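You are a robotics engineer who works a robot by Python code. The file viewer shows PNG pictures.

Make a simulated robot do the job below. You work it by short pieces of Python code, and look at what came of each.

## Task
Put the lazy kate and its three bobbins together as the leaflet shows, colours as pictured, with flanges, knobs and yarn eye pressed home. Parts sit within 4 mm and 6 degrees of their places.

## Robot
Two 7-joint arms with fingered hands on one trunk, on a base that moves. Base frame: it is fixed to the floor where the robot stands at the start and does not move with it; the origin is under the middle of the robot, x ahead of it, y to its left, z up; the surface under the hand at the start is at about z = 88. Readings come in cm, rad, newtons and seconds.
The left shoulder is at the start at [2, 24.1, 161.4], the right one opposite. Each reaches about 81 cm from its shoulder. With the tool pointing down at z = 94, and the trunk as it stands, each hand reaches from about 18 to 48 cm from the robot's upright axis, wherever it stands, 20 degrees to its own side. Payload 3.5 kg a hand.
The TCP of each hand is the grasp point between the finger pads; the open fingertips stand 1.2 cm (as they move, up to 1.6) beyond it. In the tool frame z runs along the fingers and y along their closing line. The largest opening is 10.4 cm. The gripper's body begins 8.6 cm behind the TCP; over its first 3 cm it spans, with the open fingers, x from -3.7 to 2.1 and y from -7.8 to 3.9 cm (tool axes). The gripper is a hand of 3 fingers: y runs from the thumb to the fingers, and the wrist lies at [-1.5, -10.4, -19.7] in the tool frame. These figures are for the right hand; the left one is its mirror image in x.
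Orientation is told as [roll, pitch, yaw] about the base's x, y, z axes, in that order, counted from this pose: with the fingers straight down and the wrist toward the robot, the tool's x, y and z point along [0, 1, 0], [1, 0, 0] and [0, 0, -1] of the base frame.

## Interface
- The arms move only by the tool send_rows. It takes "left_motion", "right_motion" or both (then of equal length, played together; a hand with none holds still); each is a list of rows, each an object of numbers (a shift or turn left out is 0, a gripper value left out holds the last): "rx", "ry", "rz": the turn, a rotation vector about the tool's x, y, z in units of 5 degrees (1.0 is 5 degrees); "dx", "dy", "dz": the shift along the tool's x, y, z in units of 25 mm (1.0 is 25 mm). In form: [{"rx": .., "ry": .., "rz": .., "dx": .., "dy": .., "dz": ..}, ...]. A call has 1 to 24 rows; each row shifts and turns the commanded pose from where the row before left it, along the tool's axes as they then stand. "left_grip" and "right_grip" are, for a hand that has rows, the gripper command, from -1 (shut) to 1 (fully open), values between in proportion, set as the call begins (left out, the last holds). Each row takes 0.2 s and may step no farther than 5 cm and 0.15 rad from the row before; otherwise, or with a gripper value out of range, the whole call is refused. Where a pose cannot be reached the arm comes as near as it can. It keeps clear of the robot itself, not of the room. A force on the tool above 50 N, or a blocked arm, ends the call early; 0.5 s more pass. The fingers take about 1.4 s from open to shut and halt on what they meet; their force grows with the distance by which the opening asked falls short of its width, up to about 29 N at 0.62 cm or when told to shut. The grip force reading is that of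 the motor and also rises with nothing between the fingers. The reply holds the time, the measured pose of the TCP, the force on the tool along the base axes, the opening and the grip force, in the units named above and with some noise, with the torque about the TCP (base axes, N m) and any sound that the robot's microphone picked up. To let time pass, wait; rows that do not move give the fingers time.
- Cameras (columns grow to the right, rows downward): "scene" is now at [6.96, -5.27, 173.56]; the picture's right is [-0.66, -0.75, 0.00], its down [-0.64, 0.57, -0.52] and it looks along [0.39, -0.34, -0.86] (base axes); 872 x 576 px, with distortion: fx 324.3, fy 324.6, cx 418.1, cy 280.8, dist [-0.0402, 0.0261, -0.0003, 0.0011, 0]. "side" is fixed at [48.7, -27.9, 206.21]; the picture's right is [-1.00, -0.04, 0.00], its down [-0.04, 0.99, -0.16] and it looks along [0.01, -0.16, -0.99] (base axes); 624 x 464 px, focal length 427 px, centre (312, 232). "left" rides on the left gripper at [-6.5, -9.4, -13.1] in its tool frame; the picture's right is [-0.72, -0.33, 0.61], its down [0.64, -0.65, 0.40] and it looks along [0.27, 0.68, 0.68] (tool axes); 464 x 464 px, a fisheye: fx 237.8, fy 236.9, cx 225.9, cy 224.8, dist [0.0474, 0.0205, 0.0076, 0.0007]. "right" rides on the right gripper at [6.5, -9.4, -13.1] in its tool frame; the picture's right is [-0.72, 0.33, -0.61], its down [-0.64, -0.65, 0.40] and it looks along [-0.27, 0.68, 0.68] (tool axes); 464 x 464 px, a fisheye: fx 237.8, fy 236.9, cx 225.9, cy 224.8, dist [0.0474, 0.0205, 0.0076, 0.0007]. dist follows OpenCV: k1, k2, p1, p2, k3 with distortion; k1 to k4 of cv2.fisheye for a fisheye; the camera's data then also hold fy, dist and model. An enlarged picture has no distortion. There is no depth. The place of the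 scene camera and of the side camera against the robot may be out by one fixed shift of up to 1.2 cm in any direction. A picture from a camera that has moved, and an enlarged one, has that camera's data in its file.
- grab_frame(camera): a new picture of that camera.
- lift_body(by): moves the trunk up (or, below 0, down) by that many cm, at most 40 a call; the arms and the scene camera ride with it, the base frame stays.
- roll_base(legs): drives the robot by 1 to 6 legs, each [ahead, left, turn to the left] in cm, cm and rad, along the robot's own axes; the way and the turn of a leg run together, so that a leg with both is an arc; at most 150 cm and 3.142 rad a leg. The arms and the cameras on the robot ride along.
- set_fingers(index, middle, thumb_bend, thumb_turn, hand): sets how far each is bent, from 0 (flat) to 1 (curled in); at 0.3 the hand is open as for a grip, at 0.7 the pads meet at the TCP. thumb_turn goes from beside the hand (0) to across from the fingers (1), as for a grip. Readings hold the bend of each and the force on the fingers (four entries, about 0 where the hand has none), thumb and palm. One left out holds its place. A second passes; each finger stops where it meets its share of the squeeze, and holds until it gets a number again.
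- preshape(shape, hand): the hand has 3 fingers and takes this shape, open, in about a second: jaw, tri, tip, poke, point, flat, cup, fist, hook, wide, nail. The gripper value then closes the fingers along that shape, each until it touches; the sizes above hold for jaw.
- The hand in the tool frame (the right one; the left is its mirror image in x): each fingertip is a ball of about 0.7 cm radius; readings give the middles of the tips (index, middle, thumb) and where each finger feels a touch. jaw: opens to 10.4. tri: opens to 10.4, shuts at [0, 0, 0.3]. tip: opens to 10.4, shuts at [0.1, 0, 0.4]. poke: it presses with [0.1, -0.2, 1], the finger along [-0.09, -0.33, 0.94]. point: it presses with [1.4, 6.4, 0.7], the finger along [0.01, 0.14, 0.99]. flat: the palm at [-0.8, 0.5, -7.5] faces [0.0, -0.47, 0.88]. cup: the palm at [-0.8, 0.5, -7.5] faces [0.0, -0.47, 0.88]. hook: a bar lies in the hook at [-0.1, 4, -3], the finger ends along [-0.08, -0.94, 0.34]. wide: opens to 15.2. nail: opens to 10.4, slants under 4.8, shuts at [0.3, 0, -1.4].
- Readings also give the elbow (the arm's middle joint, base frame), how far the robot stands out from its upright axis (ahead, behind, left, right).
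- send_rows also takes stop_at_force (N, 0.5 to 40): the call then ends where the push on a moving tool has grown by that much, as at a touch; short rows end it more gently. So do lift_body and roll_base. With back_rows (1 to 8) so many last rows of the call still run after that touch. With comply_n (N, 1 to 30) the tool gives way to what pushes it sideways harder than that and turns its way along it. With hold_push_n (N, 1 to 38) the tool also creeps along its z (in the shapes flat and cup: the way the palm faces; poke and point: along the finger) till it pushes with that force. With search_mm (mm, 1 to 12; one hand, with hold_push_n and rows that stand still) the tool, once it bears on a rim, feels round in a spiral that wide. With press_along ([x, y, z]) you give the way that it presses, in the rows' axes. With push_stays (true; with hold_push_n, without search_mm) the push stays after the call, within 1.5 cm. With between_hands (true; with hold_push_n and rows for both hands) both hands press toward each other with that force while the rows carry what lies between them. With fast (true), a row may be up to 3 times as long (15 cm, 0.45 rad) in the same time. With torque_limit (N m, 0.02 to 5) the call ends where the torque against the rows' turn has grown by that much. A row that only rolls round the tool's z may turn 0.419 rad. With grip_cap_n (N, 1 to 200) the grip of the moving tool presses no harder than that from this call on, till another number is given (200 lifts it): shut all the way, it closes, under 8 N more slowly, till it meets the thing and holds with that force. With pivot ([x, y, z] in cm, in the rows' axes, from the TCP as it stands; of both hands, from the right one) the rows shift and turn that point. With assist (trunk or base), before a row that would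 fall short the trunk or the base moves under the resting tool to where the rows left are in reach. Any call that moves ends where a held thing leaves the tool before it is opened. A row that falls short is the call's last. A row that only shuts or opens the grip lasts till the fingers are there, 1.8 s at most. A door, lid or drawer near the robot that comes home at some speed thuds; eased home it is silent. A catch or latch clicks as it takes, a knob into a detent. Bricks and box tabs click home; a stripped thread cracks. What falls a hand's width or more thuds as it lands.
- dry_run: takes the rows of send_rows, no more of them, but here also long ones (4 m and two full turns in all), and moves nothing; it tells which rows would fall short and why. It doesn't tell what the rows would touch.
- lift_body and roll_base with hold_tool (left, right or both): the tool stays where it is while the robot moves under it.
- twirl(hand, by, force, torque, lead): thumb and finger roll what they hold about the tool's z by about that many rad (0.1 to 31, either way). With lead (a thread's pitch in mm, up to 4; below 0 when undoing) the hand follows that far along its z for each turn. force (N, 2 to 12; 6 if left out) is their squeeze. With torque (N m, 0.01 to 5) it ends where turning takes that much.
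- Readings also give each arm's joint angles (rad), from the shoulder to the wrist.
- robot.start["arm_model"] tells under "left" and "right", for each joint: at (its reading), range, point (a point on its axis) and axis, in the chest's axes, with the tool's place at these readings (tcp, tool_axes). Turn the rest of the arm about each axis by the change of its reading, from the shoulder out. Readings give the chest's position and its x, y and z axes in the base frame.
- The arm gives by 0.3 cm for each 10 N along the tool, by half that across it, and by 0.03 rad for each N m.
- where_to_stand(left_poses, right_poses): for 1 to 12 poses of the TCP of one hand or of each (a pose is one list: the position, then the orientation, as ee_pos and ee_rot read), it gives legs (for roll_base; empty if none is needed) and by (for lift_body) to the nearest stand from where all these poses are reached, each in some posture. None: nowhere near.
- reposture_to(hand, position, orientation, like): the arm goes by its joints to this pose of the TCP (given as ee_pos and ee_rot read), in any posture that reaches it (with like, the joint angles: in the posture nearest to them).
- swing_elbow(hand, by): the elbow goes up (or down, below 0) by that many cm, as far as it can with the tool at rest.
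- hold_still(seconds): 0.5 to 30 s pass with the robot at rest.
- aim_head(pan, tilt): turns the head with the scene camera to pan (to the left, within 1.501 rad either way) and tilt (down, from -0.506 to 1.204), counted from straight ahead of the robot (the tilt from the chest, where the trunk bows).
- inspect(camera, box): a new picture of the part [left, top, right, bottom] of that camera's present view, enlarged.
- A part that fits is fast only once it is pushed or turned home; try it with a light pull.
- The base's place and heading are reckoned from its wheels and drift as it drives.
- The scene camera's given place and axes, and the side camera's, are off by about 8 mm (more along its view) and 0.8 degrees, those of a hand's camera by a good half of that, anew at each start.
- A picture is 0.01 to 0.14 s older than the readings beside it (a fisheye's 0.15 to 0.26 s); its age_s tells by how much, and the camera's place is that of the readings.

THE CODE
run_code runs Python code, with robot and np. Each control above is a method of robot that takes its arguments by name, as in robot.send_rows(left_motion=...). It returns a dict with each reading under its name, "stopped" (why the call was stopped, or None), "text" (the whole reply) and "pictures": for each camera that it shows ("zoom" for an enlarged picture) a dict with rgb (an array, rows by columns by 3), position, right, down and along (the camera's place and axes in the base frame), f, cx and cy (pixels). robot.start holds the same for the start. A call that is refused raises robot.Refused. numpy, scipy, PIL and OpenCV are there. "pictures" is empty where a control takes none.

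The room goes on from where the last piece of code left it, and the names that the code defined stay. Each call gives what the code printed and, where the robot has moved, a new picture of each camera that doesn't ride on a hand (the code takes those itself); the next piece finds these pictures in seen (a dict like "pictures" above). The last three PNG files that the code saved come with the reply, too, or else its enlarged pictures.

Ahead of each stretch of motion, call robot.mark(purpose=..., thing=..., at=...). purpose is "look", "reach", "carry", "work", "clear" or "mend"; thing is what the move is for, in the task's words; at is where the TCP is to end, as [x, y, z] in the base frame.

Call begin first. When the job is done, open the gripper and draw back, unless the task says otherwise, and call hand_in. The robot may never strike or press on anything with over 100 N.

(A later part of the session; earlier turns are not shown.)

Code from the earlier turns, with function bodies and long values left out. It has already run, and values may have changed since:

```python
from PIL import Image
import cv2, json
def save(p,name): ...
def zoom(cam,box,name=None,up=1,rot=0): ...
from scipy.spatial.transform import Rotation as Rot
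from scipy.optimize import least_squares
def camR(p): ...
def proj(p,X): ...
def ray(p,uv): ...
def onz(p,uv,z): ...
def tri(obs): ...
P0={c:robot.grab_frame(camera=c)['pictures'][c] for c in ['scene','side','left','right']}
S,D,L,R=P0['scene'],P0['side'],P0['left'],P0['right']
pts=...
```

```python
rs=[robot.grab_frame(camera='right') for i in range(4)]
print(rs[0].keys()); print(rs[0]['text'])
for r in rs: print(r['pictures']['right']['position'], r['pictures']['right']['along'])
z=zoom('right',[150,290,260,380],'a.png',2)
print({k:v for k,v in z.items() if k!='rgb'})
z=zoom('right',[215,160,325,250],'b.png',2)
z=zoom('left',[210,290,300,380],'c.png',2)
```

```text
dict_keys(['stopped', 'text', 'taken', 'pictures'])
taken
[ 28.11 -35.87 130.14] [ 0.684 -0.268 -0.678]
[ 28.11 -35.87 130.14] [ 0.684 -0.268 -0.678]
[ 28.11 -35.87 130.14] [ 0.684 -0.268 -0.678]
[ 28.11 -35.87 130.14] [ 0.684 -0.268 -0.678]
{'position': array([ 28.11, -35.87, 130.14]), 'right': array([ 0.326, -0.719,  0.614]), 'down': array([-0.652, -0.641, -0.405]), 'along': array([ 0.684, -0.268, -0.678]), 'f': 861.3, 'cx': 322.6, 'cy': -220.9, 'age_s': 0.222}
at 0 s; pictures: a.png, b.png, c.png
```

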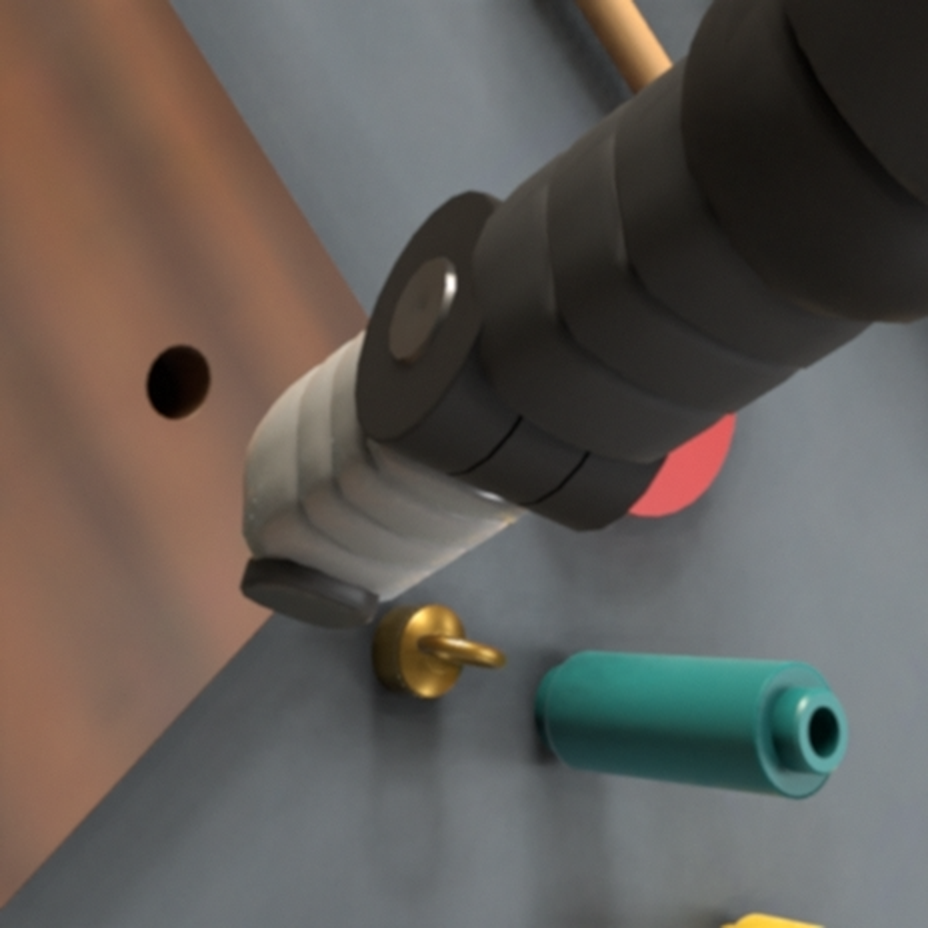

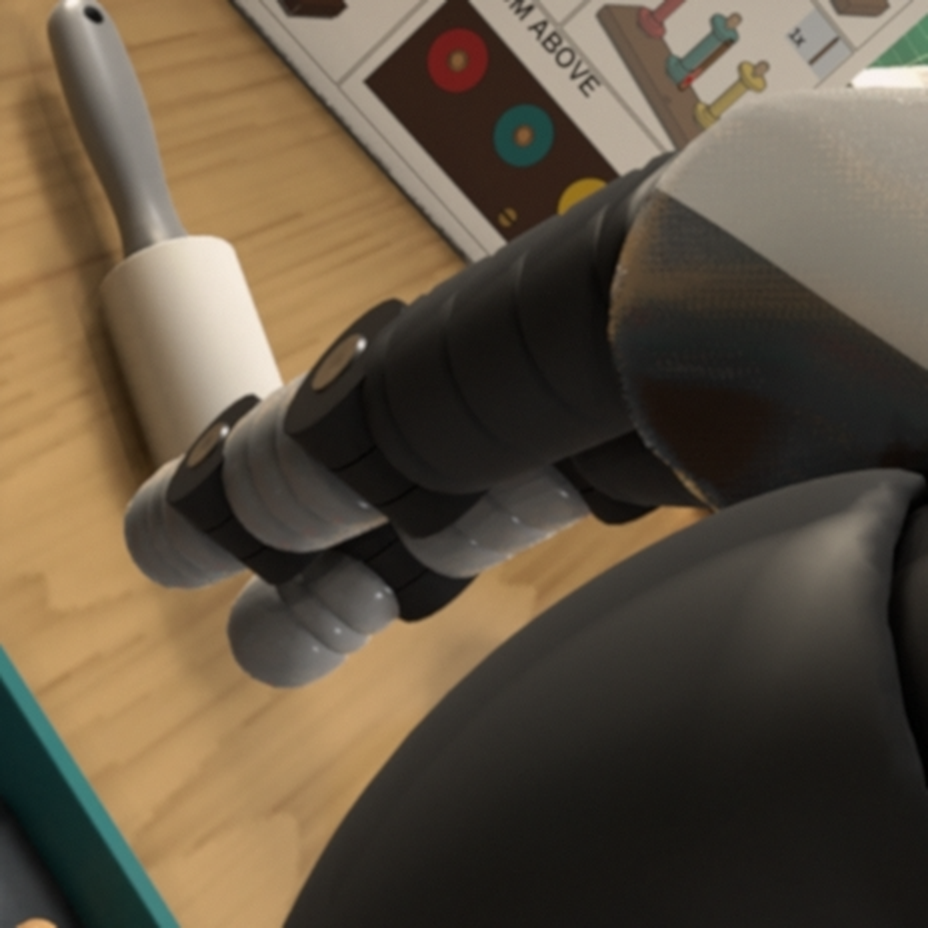

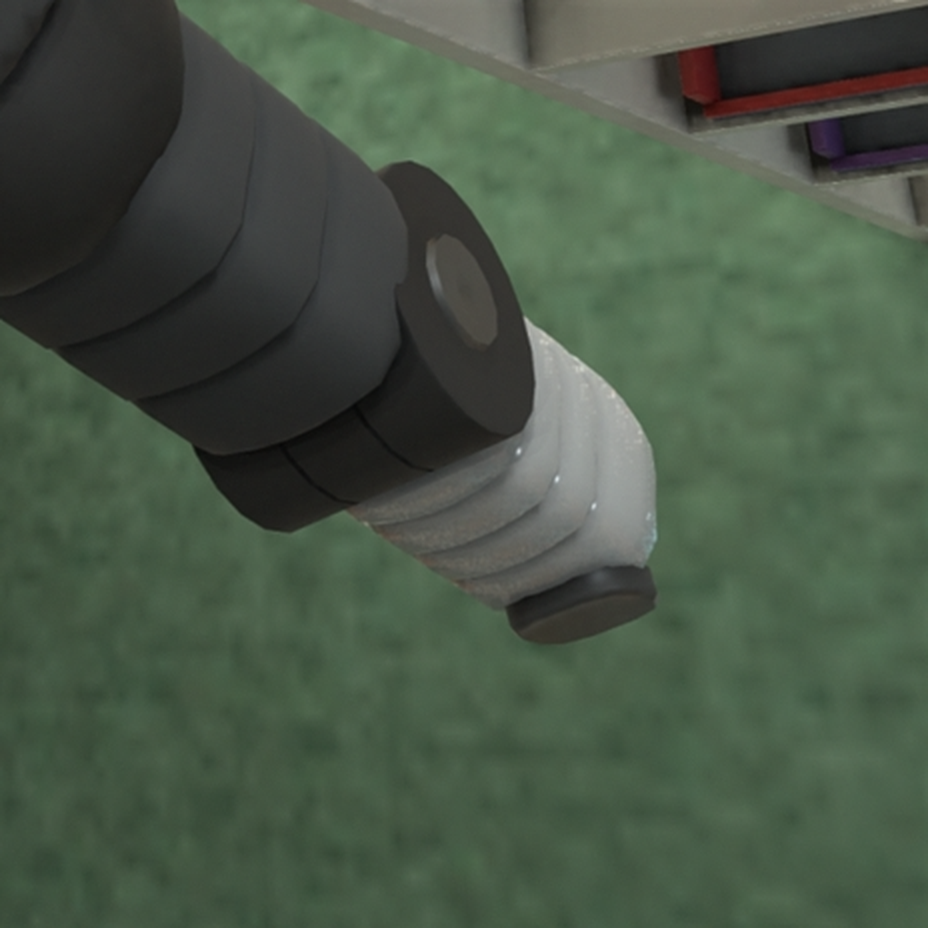

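```python
from scipy.ndimage import map_coordinates, gaussian_filter
CORR={c:np.zeros(6) for c in ['scene','side','left','right']}   # dt (cam frame, cm), dr (rad)
def corr(p,c,v=None):
    v=CORR[c] if v is None else v
    q=dict(p); R0=camR(p); R1=R0@Rot.from_rotvec(v[3:]).as_matrix()
    q['position']=p['position']+R0@v[:3]; q['right'],q['down'],q['along']=R1.T
    return q
FULL={}
def refresh(cams=('scene','side','left','right')):
    for c in cams: FULL[c]=robot.grab_frame(camera=c)['pictures'][c]
SZ={'scene':(872,576),'side':(624,464),'left':(464,464),'right':(464,464)}
def zoomat(c,X,half=None,px=None):
    p=corr(FULL[c],c); uv=proj(p,X)[0]; W,H=SZ[c]
    if px is None: px=half*p['f']/np.linalg.norm(np.array(X)-p['position'])
    px=max(px,H/12.)
    if not(0<=uv[0]<W and 0<=uv[1]<H): return None
    b=[max(0,uv[0]-px),max(0,uv[1]-px),min(W,uv[0]+px),min(H,uv[1]+px)]
    z=robot.inspect(camera=c,box=[int(round(x)) for x in b])['pictures']['zoom']; z['cam']=c
    return z
def circ(C,r,n=48,N=(0,0,1)):
    N=np.array(N,float);N/=np.linalg.norm(N); a=np.cross(N,[0,1,0.01]);a/=np.linalg.norm(a);b=np.cross(N,a)
    t=np.linspace(0,2*np.pi,n,endpoint=False)
    return np.array(C)+r*(np.outer(np.cos(t),a)+np.outer(np.sin(t),b))
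def findhole(z,C,r,search=1.0,dark=True,N=(0,0,1)):
    """centre (pixel) of a dark round hole near the 3d guess"""
    p=corr(z,z['cam']); g=gaussian_filter(z['rgb'].astype(float).max(2),0.7)
    c0=proj(p,C)[0]; E=proj(p,circ(C,r,64,N))-c0; rp=np.linalg.norm(E,axis=1).max()
    s=int(search/r*rp)+1; best=None
    st=max(1,int(rp/8))
    dx,dy=np.meshgrid(np.arange(-s,s+1,st),np.arange(-s,s+1,st)); cs=c0+np.c_[dx.ravel(),dy.ravel()]
    def samp(P): return map_coordinates(g,[P[...,1],P[...,0]],order=1,mode='nearest')
    d=np.log(samp(cs[:,None]+1.25*E[None,::2])+15)-np.log(samp(cs[:,None]+0.8*E[None,::2])+15)
    if not dark: d=-d
    sc=np.sort(d,1)[:,:24].mean(1); c=cs[sc.argmax()]
    for it in range(3):
        t=np.linspace(0.7,1.35,66); pr=samp(c+t[None,:,None]*E[:,None,:])
        gr=np.gradient(gaussian_filter(pr,(0.5,2)),axis=1)*(1 if dark else -1); k=gr.argmax(1)
        w=np.maximum(gr-0.5*gr.max(1)[:,None],0)*(np.abs(np.arange(66)[None]-k[:,None])<12); tt=(w*t).sum(1)/np.maximum(w.sum(1),1e-9)
        Q=c+tt[:,None]*E
        A=np.linalg.lstsq(np.c_[np.cos(np.linspace(0,2*np.pi,64,endpoint=False)),np.sin(np.linspace(0,2*np.pi,64,endpoint=False)),np.ones(64)],E,rcond=None)[0]
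        Ai=np.linalg.inv(A[:2])
        f=lambda x:(np.linalg.norm((Q-x[:2]-A[2])@Ai,axis=1)-x[2])*rp
        o=least_squares(f,[*c,1],loss='cauchy',f_scale=0.4); c=o.x[:2]
    return c,o.x[2]*r,np.median(np.abs(o.fun)),Q,sc.max()
def tile(items,name,n=6,s=200):
    rows=(len(items)+n-1)//n; im=np.zeros((rows*s,n*s,3),np.uint8)
    for i,(z,c,Q,lab) in enumerate(items):
        h=max(np.abs(Q-c).max()*2.2,12); k=s/(2*h)
        M=np.array([[k,0,s/2-k*c[0]],[0,k,s/2-k*c[1]]]); t=cv2.warpAffine(z['rgb'],M,(s,s),flags=cv2.INTER_CUBIC)
        for q in Q: cv2.circle(t,tuple(np.round((q-c)*k+s/2).astype(int)),1,(0,255,0),-1)
        cv2.drawMarker(t,(s//2,s//2),(255,0,255),0,8); cv2.putText(t,lab,(2,14),0,0.5,(255,255,255),1)
        im[i//n*s:(i//n+1)*s,i%n*s:(i%n+1)*s]=t
    Image.fromarray(im).save(name)
refresh()
# rough pixel places in the full pictures: scene, side, left(x2), right(x2)
px={'h1':[(395,286),(325,278),(751,286),(206,458)],'h2':[(427,276.5),(337,244.5),(844,246),(266,560)],'h3':[(458,268),None,None,(332,659)],
'h4':[(450.5,289.5),(365.5,238),None,(238,653)],
'w1':[(357,317),(318.5,331),(651,386),(90,364)],'w2':[(331,324.5),(306,358),(583,413),(64,301)],'w3':[(304,332),(293.5,384.5),(521,438),(45,245)],
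'tU':[(322.5,293),(271.5,342),(564,343),(160,276)],'yU':[(558,261),(418.5,124),None,None],'rU':[None,(330,169),None,None],
'tB':[(494,233),(358.5,156),None,(494,738)],'yB':[(517,226.5),(370,131.5),None,(536,793)],'rB':[(538,220.5),(381.5,107),None,(574,840)]}
RAD={k:(0.65 if k[0]=='h' else 0.38) for k in px}
Z0={'h':92,'w':90.3,'U':90.7,'B':97}
OBS=[];items=[]
for k,v in px.items():
    for c,uv in zip(['scene','side','left','right'],v):
        if uv is None: continue
        uv=np.array(uv,float)/(2 if c in('left','right') else 1)
        X=onz(FULL[c],uv,Z0.get(k[0],Z0.get(k[1])))[0]
        z=zoomat(c,X,2); cc,r,e,Q,sc=findhole(z,X,RAD[k],0.7)
        items.append((z,cc,Q,f'{k} {c} {r:.2f} {e:.2f}'))
        OBS.append(dict(k=k,cam=c,p={a:b for a,b in z.items() if a!='rgb'},uv=cc,view=0))
tile(items,'a.png',7,180)
```

```text
at 0 s; pictures: a.png
```

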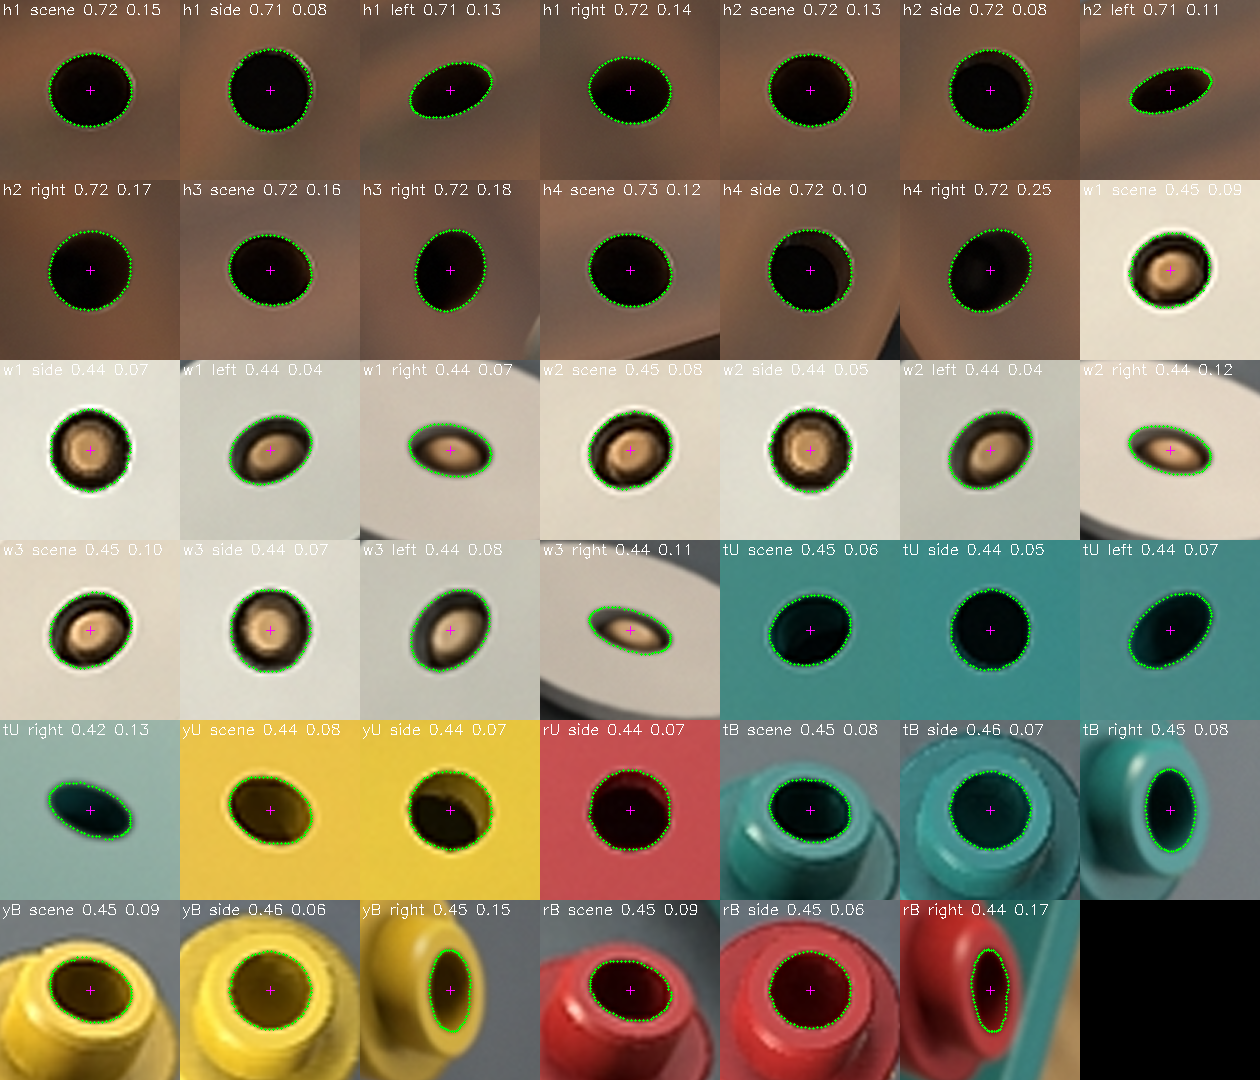

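```python
PT={}
GROUP=lambda k: {'h':'board','w':'washer'}.get(k[0]) or {'U':'upper','B':'barrel'}.get(k[1])
def ba0():
    keys=list(px); cams=['scene','side','left','right']; grs=['board','washer','upper','barrel']
    x0=np.r_[np.zeros(24),np.concatenate([onz([o for o in OBS if o['k']==k][0]['p'],[o for o in OBS if o['k']==k][0]['uv'],91)[0][:2] for k in keys]),92,90.3,90.7,97]
    def un(x):
        C={c:x[6*i:6*i+6] for i,c in enumerate(cams)}
        Pn={k:np.r_[x[24+2*i:26+2*i],x[24+2*len(keys)+grs.index(GROUP(k))]] for i,k in enumerate(keys)}
        return C,Pn
    def f(x):
        C,Pn=un(x); r=[]
        for o in OBS:
            p=corr(o['p'],o['cam'],C[o['cam']]); d=np.linalg.norm(Pn[o['k']]-p['position'])
            r+=list((proj(p,Pn[o['k']])[0]-o['uv'])/p['f']*d/0.015)
        for c in cams:
            st,sr=(0.9,0.010) if c in('scene','side') else (0.3,0.006)
            r+=list(C[c][:3]/st)+list(C[c][3:]/sr)
        return np.array(r)
    o=least_squares(f,x0); C,Pn=un(o.x)
    cov=np.linalg.inv(o.jac.T@o.jac)
    print('rms cm',np.sqrt(np.mean(o.fun[:2*len(OBS)]**2))*0.015, 'sd',np.sqrt(np.diag(cov))[24:27],np.sqrt(np.diag(cov))[-4:])
    return C,Pn
C,Pn=ba0()
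for c in C: print(c,C[c][:3],np.degrees(C[c][3:])); CORR[c]=C[c]
for k in Pn: print(k,Pn[k]); PT[k]=Pn[k]
print(np.linalg.norm(PT['h1']-PT['h2']),np.linalg.norm(PT['h3']-PT['h2']),np.linalg.norm(PT['w1']-PT['w2']),np.linalg.norm(PT['w3']-PT['w2']))
u=PT['h1']-PT['h3']; print(np.arctan2(u[1],u[0])-np.pi/2)
```

```text
rms cm 0.003974972552249663 sd [0.304 0.243 0.29 ] [0.436 0.446 0.45  0.395]
scene [-0.357 -0.677 -0.281] [-0.63   0.445 -0.398]
side [0.529 0.381 0.36 ] [-0.916 -0.025  0.275]
left [-0.082  0.056  0.009] [ 0.149 -0.191 -0.606]
right [0.068 0.097 0.063] [-0.273  0.053  0.173]
h1 [ 46.07  -31.685  92.14 ]
h2 [ 42.207 -40.801  92.14 ]
h3 [ 38.348 -49.922  92.14 ]
h4 [ 34.53  -42.926  92.14 ]
w1 [ 46.258 -17.787  90.43 ]
w2 [ 49.157 -10.939  90.43 ]
w3 [52.052 -4.1   90.43 ]
tU [ 58.515 -14.524  90.788]
yU [ 20.082 -76.132  90.788]
rU [ 44.625 -62.099  90.788]
tB [ 37.576 -63.584  98.607]
yB [ 34.68  -70.417  98.607]
rB [ 31.794 -77.248  98.607]
9.900657272199638 9.903897706053 7.436626120809815 7.4260500404576595
-0.40053970539688777
at 0 s; pictures: none, as the robot has not moved
```

```python
TH=-0.4005
A=np.array([np.cos(TH),np.sin(TH),0]);B=np.array([-np.sin(TH),np.cos(TH),0]);UP=np.array([0,0,1.])
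def view(c,X,half,s=400,z=None,up=UP,grid=0.5):
    """virtual camera aimed at X, vertical up, scale: half cm to the border"""
    X=np.array(X,float)
    if z is None: z=zoomat(c,X,half*1.45)
    if z is None: return None
    p=corr(z,c); al=X-p['position']; d=np.linalg.norm(al); al/=d
    rt=np.cross(al,up); rt/=np.linalg.norm(rt); dn=np.cross(al,rt)
    v=dict(position=p['position'],right=rt,down=dn,along=al,f=s/2/half*d,cx=(s-1)/2,cy=(s-1)/2)
    K=lambda q:np.array([[q['f'],0,q['cx']],[0,q['f'],q['cy']],[0,0,1]])
    H=K(v)@camR(v).T@camR(p)@np.linalg.inv(K(p))
    v['rgb']=cv2.warpPerspective(z['rgb'],H,(s,s),flags=cv2.INTER_CUBIC); v['z']=z; v['cam']=c
    v['el']=np.degrees(np.arcsin(-al[2])); v['scale']=s/2/half
    return v
def drawpts(v,P,col=(0,255,0),r=1):
    for q in proj(v,P):
        if np.all(np.abs(q)<5000): cv2.circle(v['rgb'],tuple(np.round(q*16).astype(int)),r*12,col,-1,cv2.LINE_AA,4)
def sheet(vs,name,n=3,labels=None):
    vs2=[v for v in vs if v is not None]; s=vs2[0]['rgb'].shape[0]; rows=(len(vs)+n-1)//n
    im=np.zeros((rows*s,n*s,3),np.uint8)
    for i,v in enumerate(vs):
        if v is None: continue
        t=v['rgb'].copy(); cv2.putText(t,f"{v['cam']} el{v['el']:.0f} {v['scale']:.0f}px/cm "+(labels[i] if labels else ''),(2,14),0,0.45,(255,255,255),1)
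        im[i//n*s:(i//n+1)*s,i%n*s:(i%n+1)*s]=t
    Image.fromarray(im).save(name)
def cf(c): return corr(FULL[c],c)
for k,uv,zz in [('rL',(214,343),91),('tL',(258.5,375),91),('yL',(328,109),91),('k1',(239,327.5),90),('k2',(284,193.5),90),('k3',(393,140),90),('eye',(358,181.5),90)]:
    PT[k]=onz(cf('side'),uv,zz)[0]; print(k,PT[k])
vs=[view(c,PT[k],3.5) for k in ['tL','tU','w1'] for c in ['scene','left','right']]
sheet(vs,'a.png')
vs=[view(c,PT[k]-[0,0,d],h) for k,h,d in [('tB',6,4),('eye',2.5,0),('k3',2.5,0)] for c in ['scene','side','right']]
sheet(vs,'b.png')
vs=[view(c,PT[k],h) for k,h in [('yL',3.5),('rL',3.5),('k1',2.5)] for c in ['scene','left','right']]
sheet(vs,'c.png')
```

```text
rL [ 73.427 -13.851  91.   ]
tL [61.315 -6.25  91.   ]
yL [ 45.806 -79.6    91.   ]
k1 [ 67.303 -17.994  90.   ]
k2 [ 57.147 -54.847  90.   ]
k3 [ 27.101 -71.53   90.   ]
eye [ 36.699 -59.078  90.   ]
at 0 s; pictures: a.png, b.png, c.png
```

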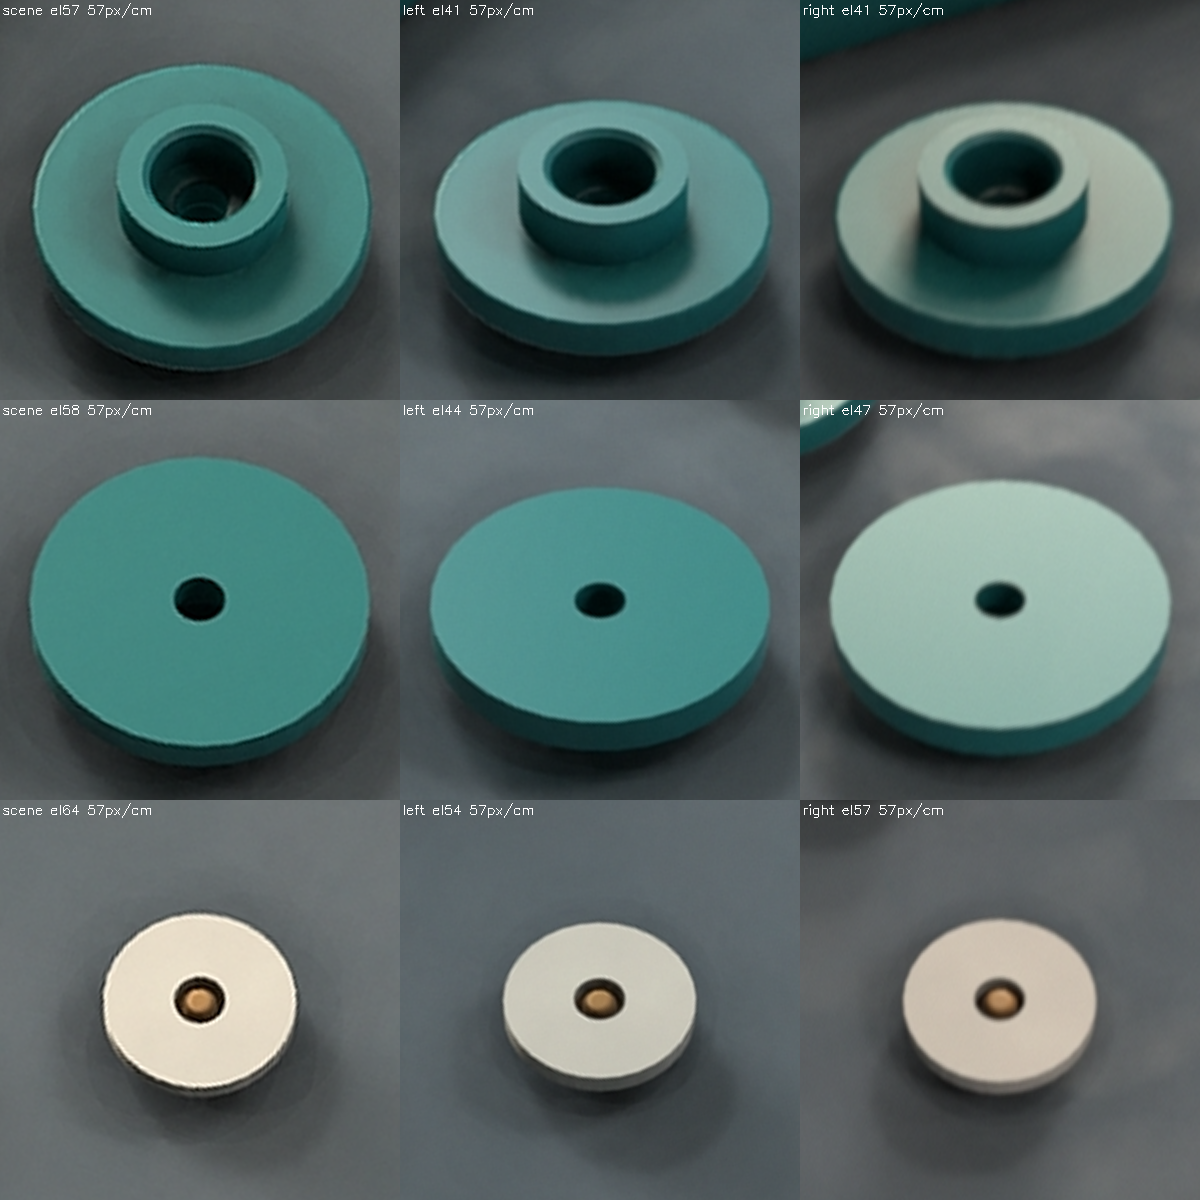

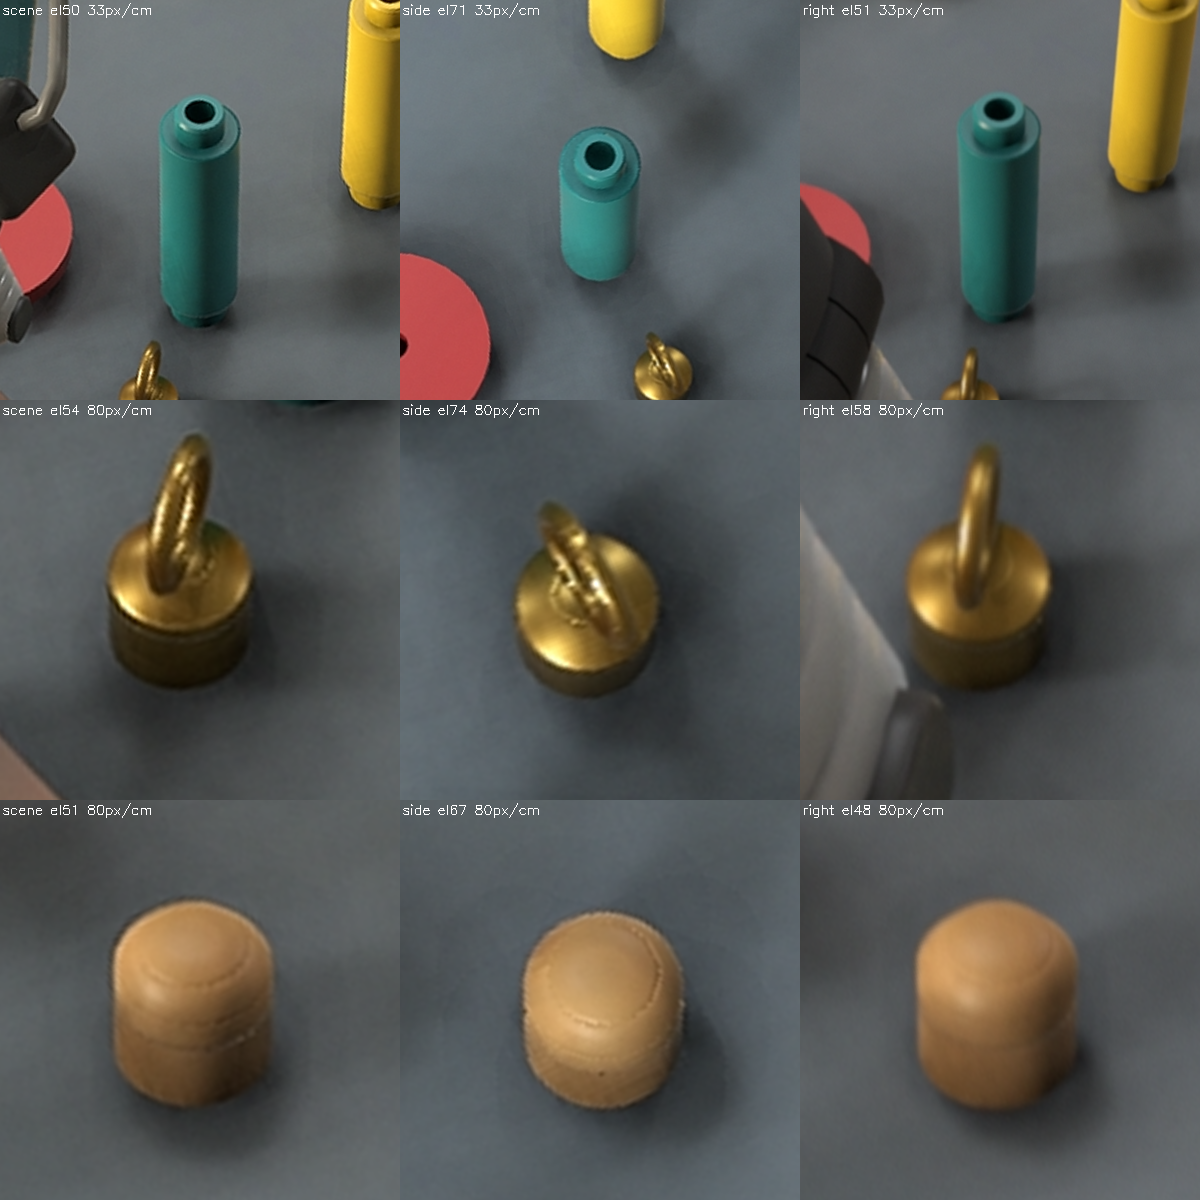

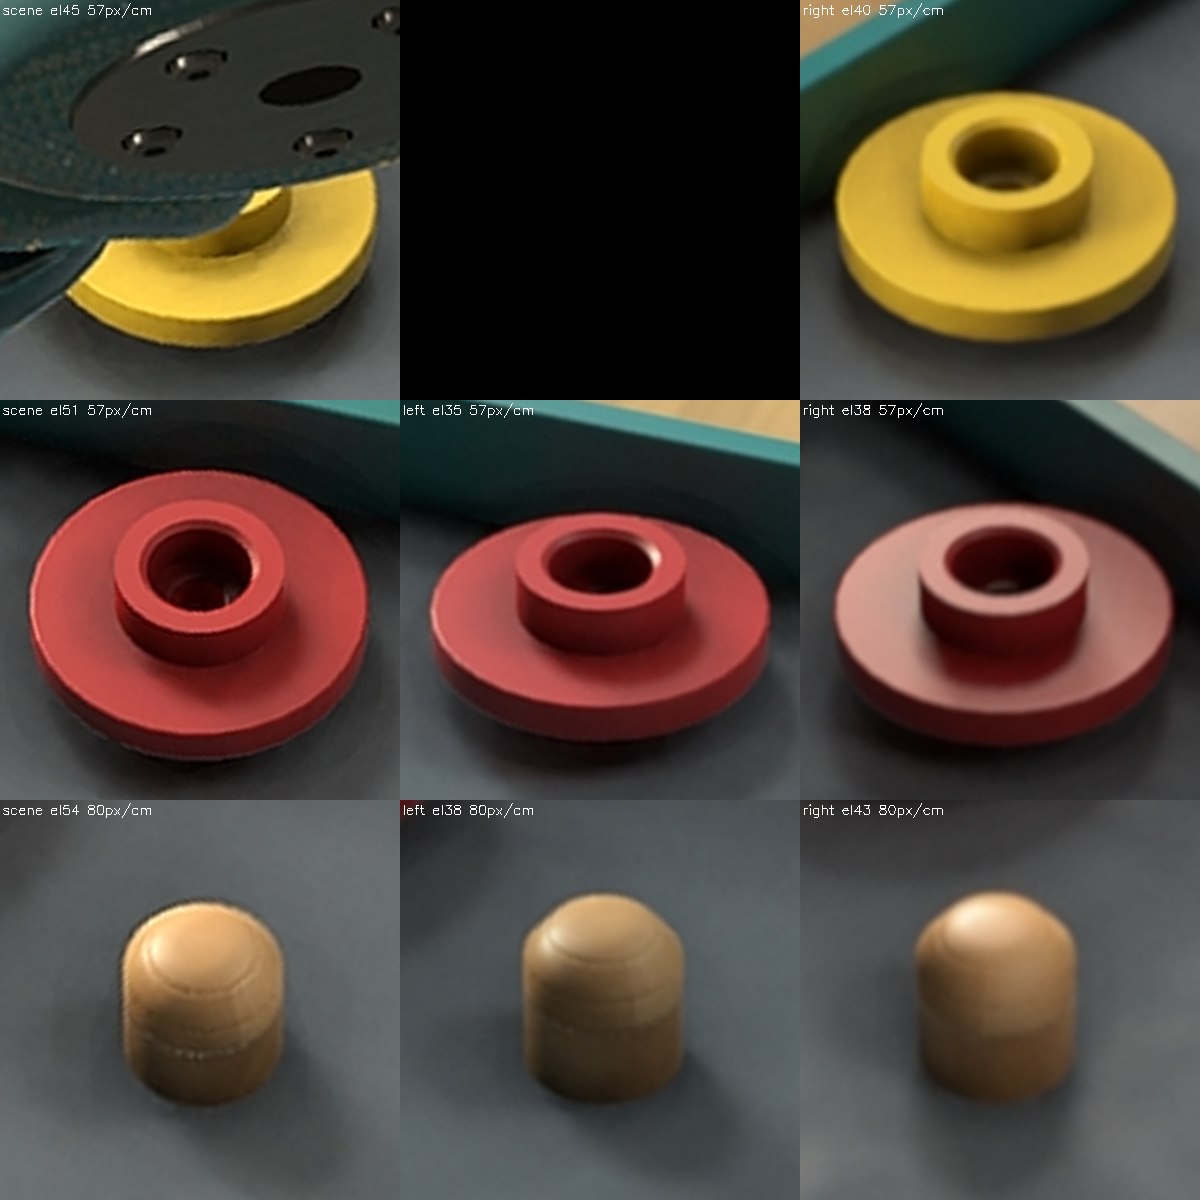

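```python
def ab(X): X=np.array(X); return np.array([X@A,X@B,X[2]])
def xyz(a,b,z): return a*A+b*B+z*UP
def ortho(c,a0,a1,b0,b1,z,s=40):
    X=xyz((a0+a1)/2,(b0+b1)/2,z); zz=zoomat(c,X,max(a1-a0,b1-b0)*0.62); p=corr(zz,c)
    W=int((b1-b0)*s);H=int((a1-a0)*s)
    bb,aa=np.meshgrid(b1-(np.arange(W))/s,a1-np.arange(H)/s)
    Pw=aa[...,None]*A+bb[...,None]*B+z*UP
    uv=proj(p,Pw.reshape(-1,3)).reshape(H,W,2).astype(np.float32)
    im=cv2.remap(zz['rgb'],uv[...,0],uv[...,1],cv2.INTER_CUBIC)
    for a in range(int(np.ceil(a0)),int(a1)+1):
        y=int((a1-a)*s); cv2.line(im,(0,y),(10,y),(255,255,0)); 
        if a%2==0: cv2.putText(im,str(a),(12,y+4),0,0.4,(255,255,0))
    for b in range(int(np.ceil(b0)),int(b1)+1):
        x=int((b1-b)*s); cv2.line(im,(x,0),(x,10),(255,255,0)); 
        if b%2==0: cv2.putText(im,str(b),(x-10,22),0,0.4,(255,255,0))
    return im
for k in PT: print(k,ab(PT[k]))
ims=[ortho(c,58,78,-22,0,90.3,32) for c in ['side','scene','left','right']]
Image.fromarray(np.vstack([np.hstack(ims[:2]),np.hstack(ims[2:])])).save('a.png')
ims=[ortho(c,62,80,-44,-22,90.3,32) for c in ['side','scene','left','right']]
Image.fromarray(np.vstack([np.hstack(ims[:2]),np.hstack(ims[2:])])).save('b.png')
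```

```text
h1 [ 54.777 -11.216  92.14 ]
h2 [ 54.775 -21.116  92.14 ]
h3 [ 54.776 -31.02   92.14 ]
h4 [ 48.534 -26.066  92.14 ]
w1 [49.532  1.656 90.43 ]
w2 [49.532  9.092 90.43 ]
w3 [49.532 16.518 90.43 ]
tU [59.547  9.439 90.788]
yU [ 48.175 -62.278  90.788]
rU [ 65.305 -39.787  90.788]
tB [ 59.393 -43.902  98.607]
yB [ 59.39  -51.324  98.607]
rB [ 59.395 -58.74   98.607]
rL [73.016 15.873 91.   ]
tL [58.899 18.15  91.   ]
yL [ 73.215 -55.442  91.   ]
k1 [68.992  9.67  90.   ]
k2 [ 74.009 -28.226  90.   ]
k3 [ 52.844 -55.304  90.   ]
eye [ 56.828 -40.095  90.   ]
at 0 s; pictures: a.png, b.png
```

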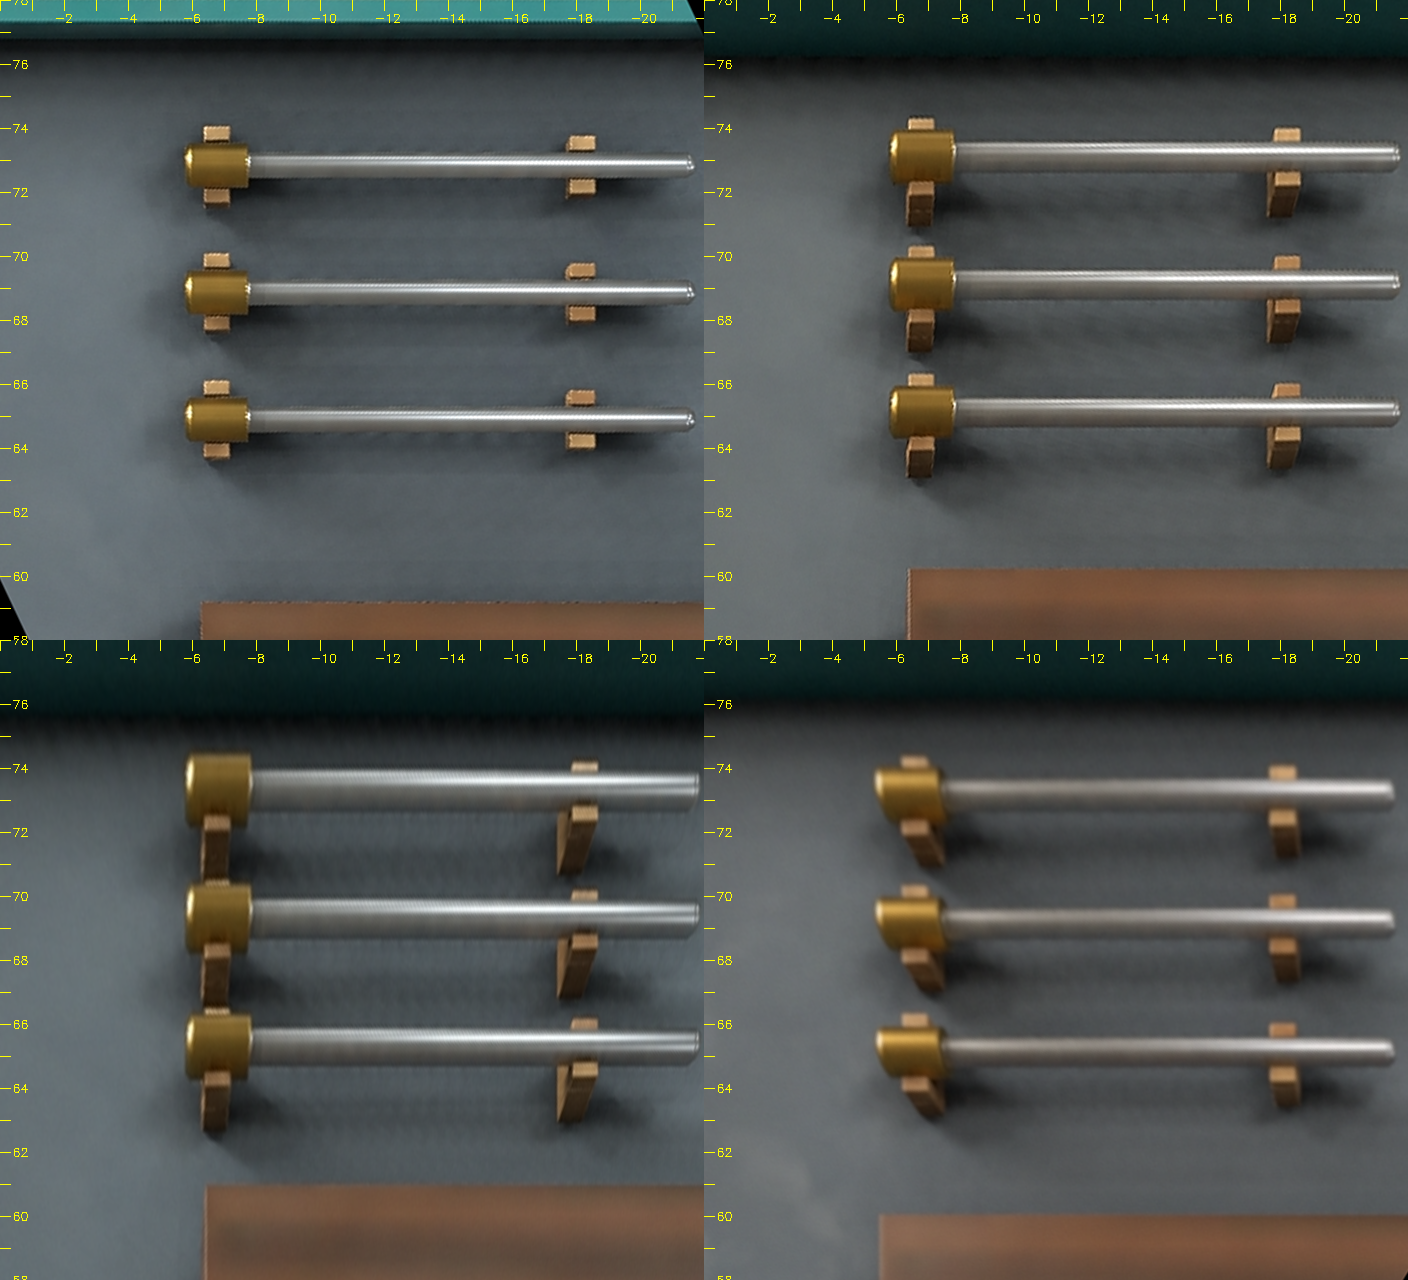

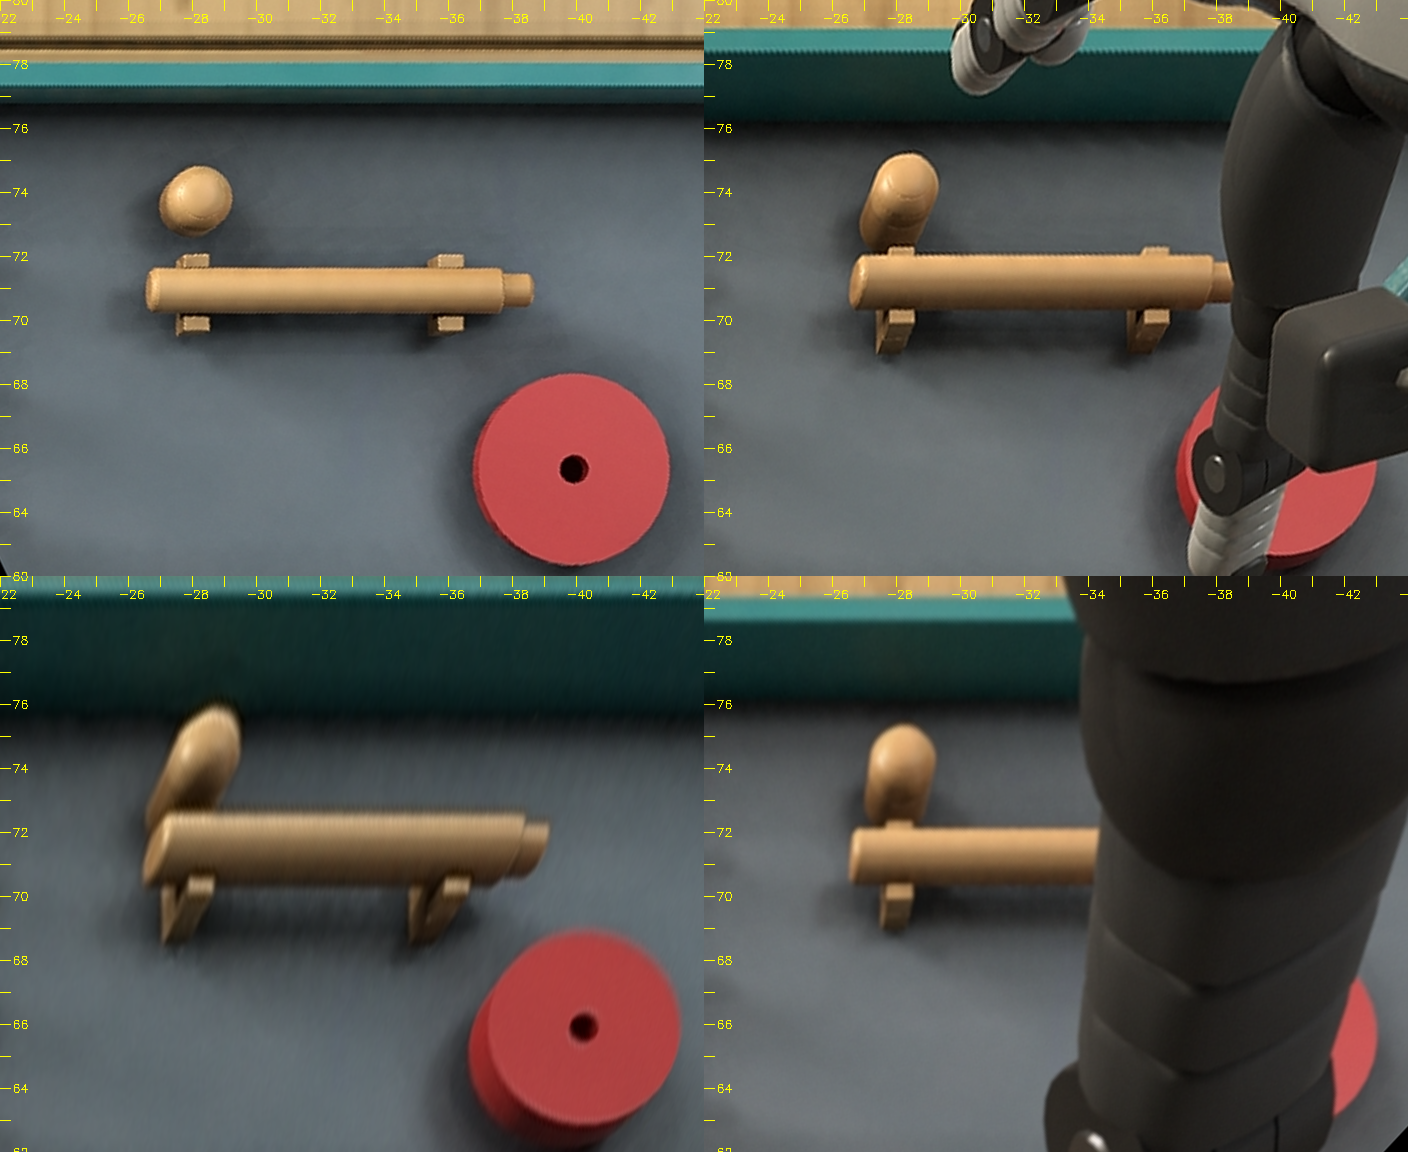

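```python
zoom('side',[330,240,520,430],'a.png',1.6)
zoom('left',[220,170,464,440],'b.png',2)
ims=[ortho(c,38,52,-4,24,90.3,24) for c in ['side','scene','left','right']]
Image.fromarray(np.vstack([np.hstack(ims[:2]),np.hstack(ims[2:])])).save('c.png')
```

```text
at 0 s; pictures: a.png, b.png, c.png
```

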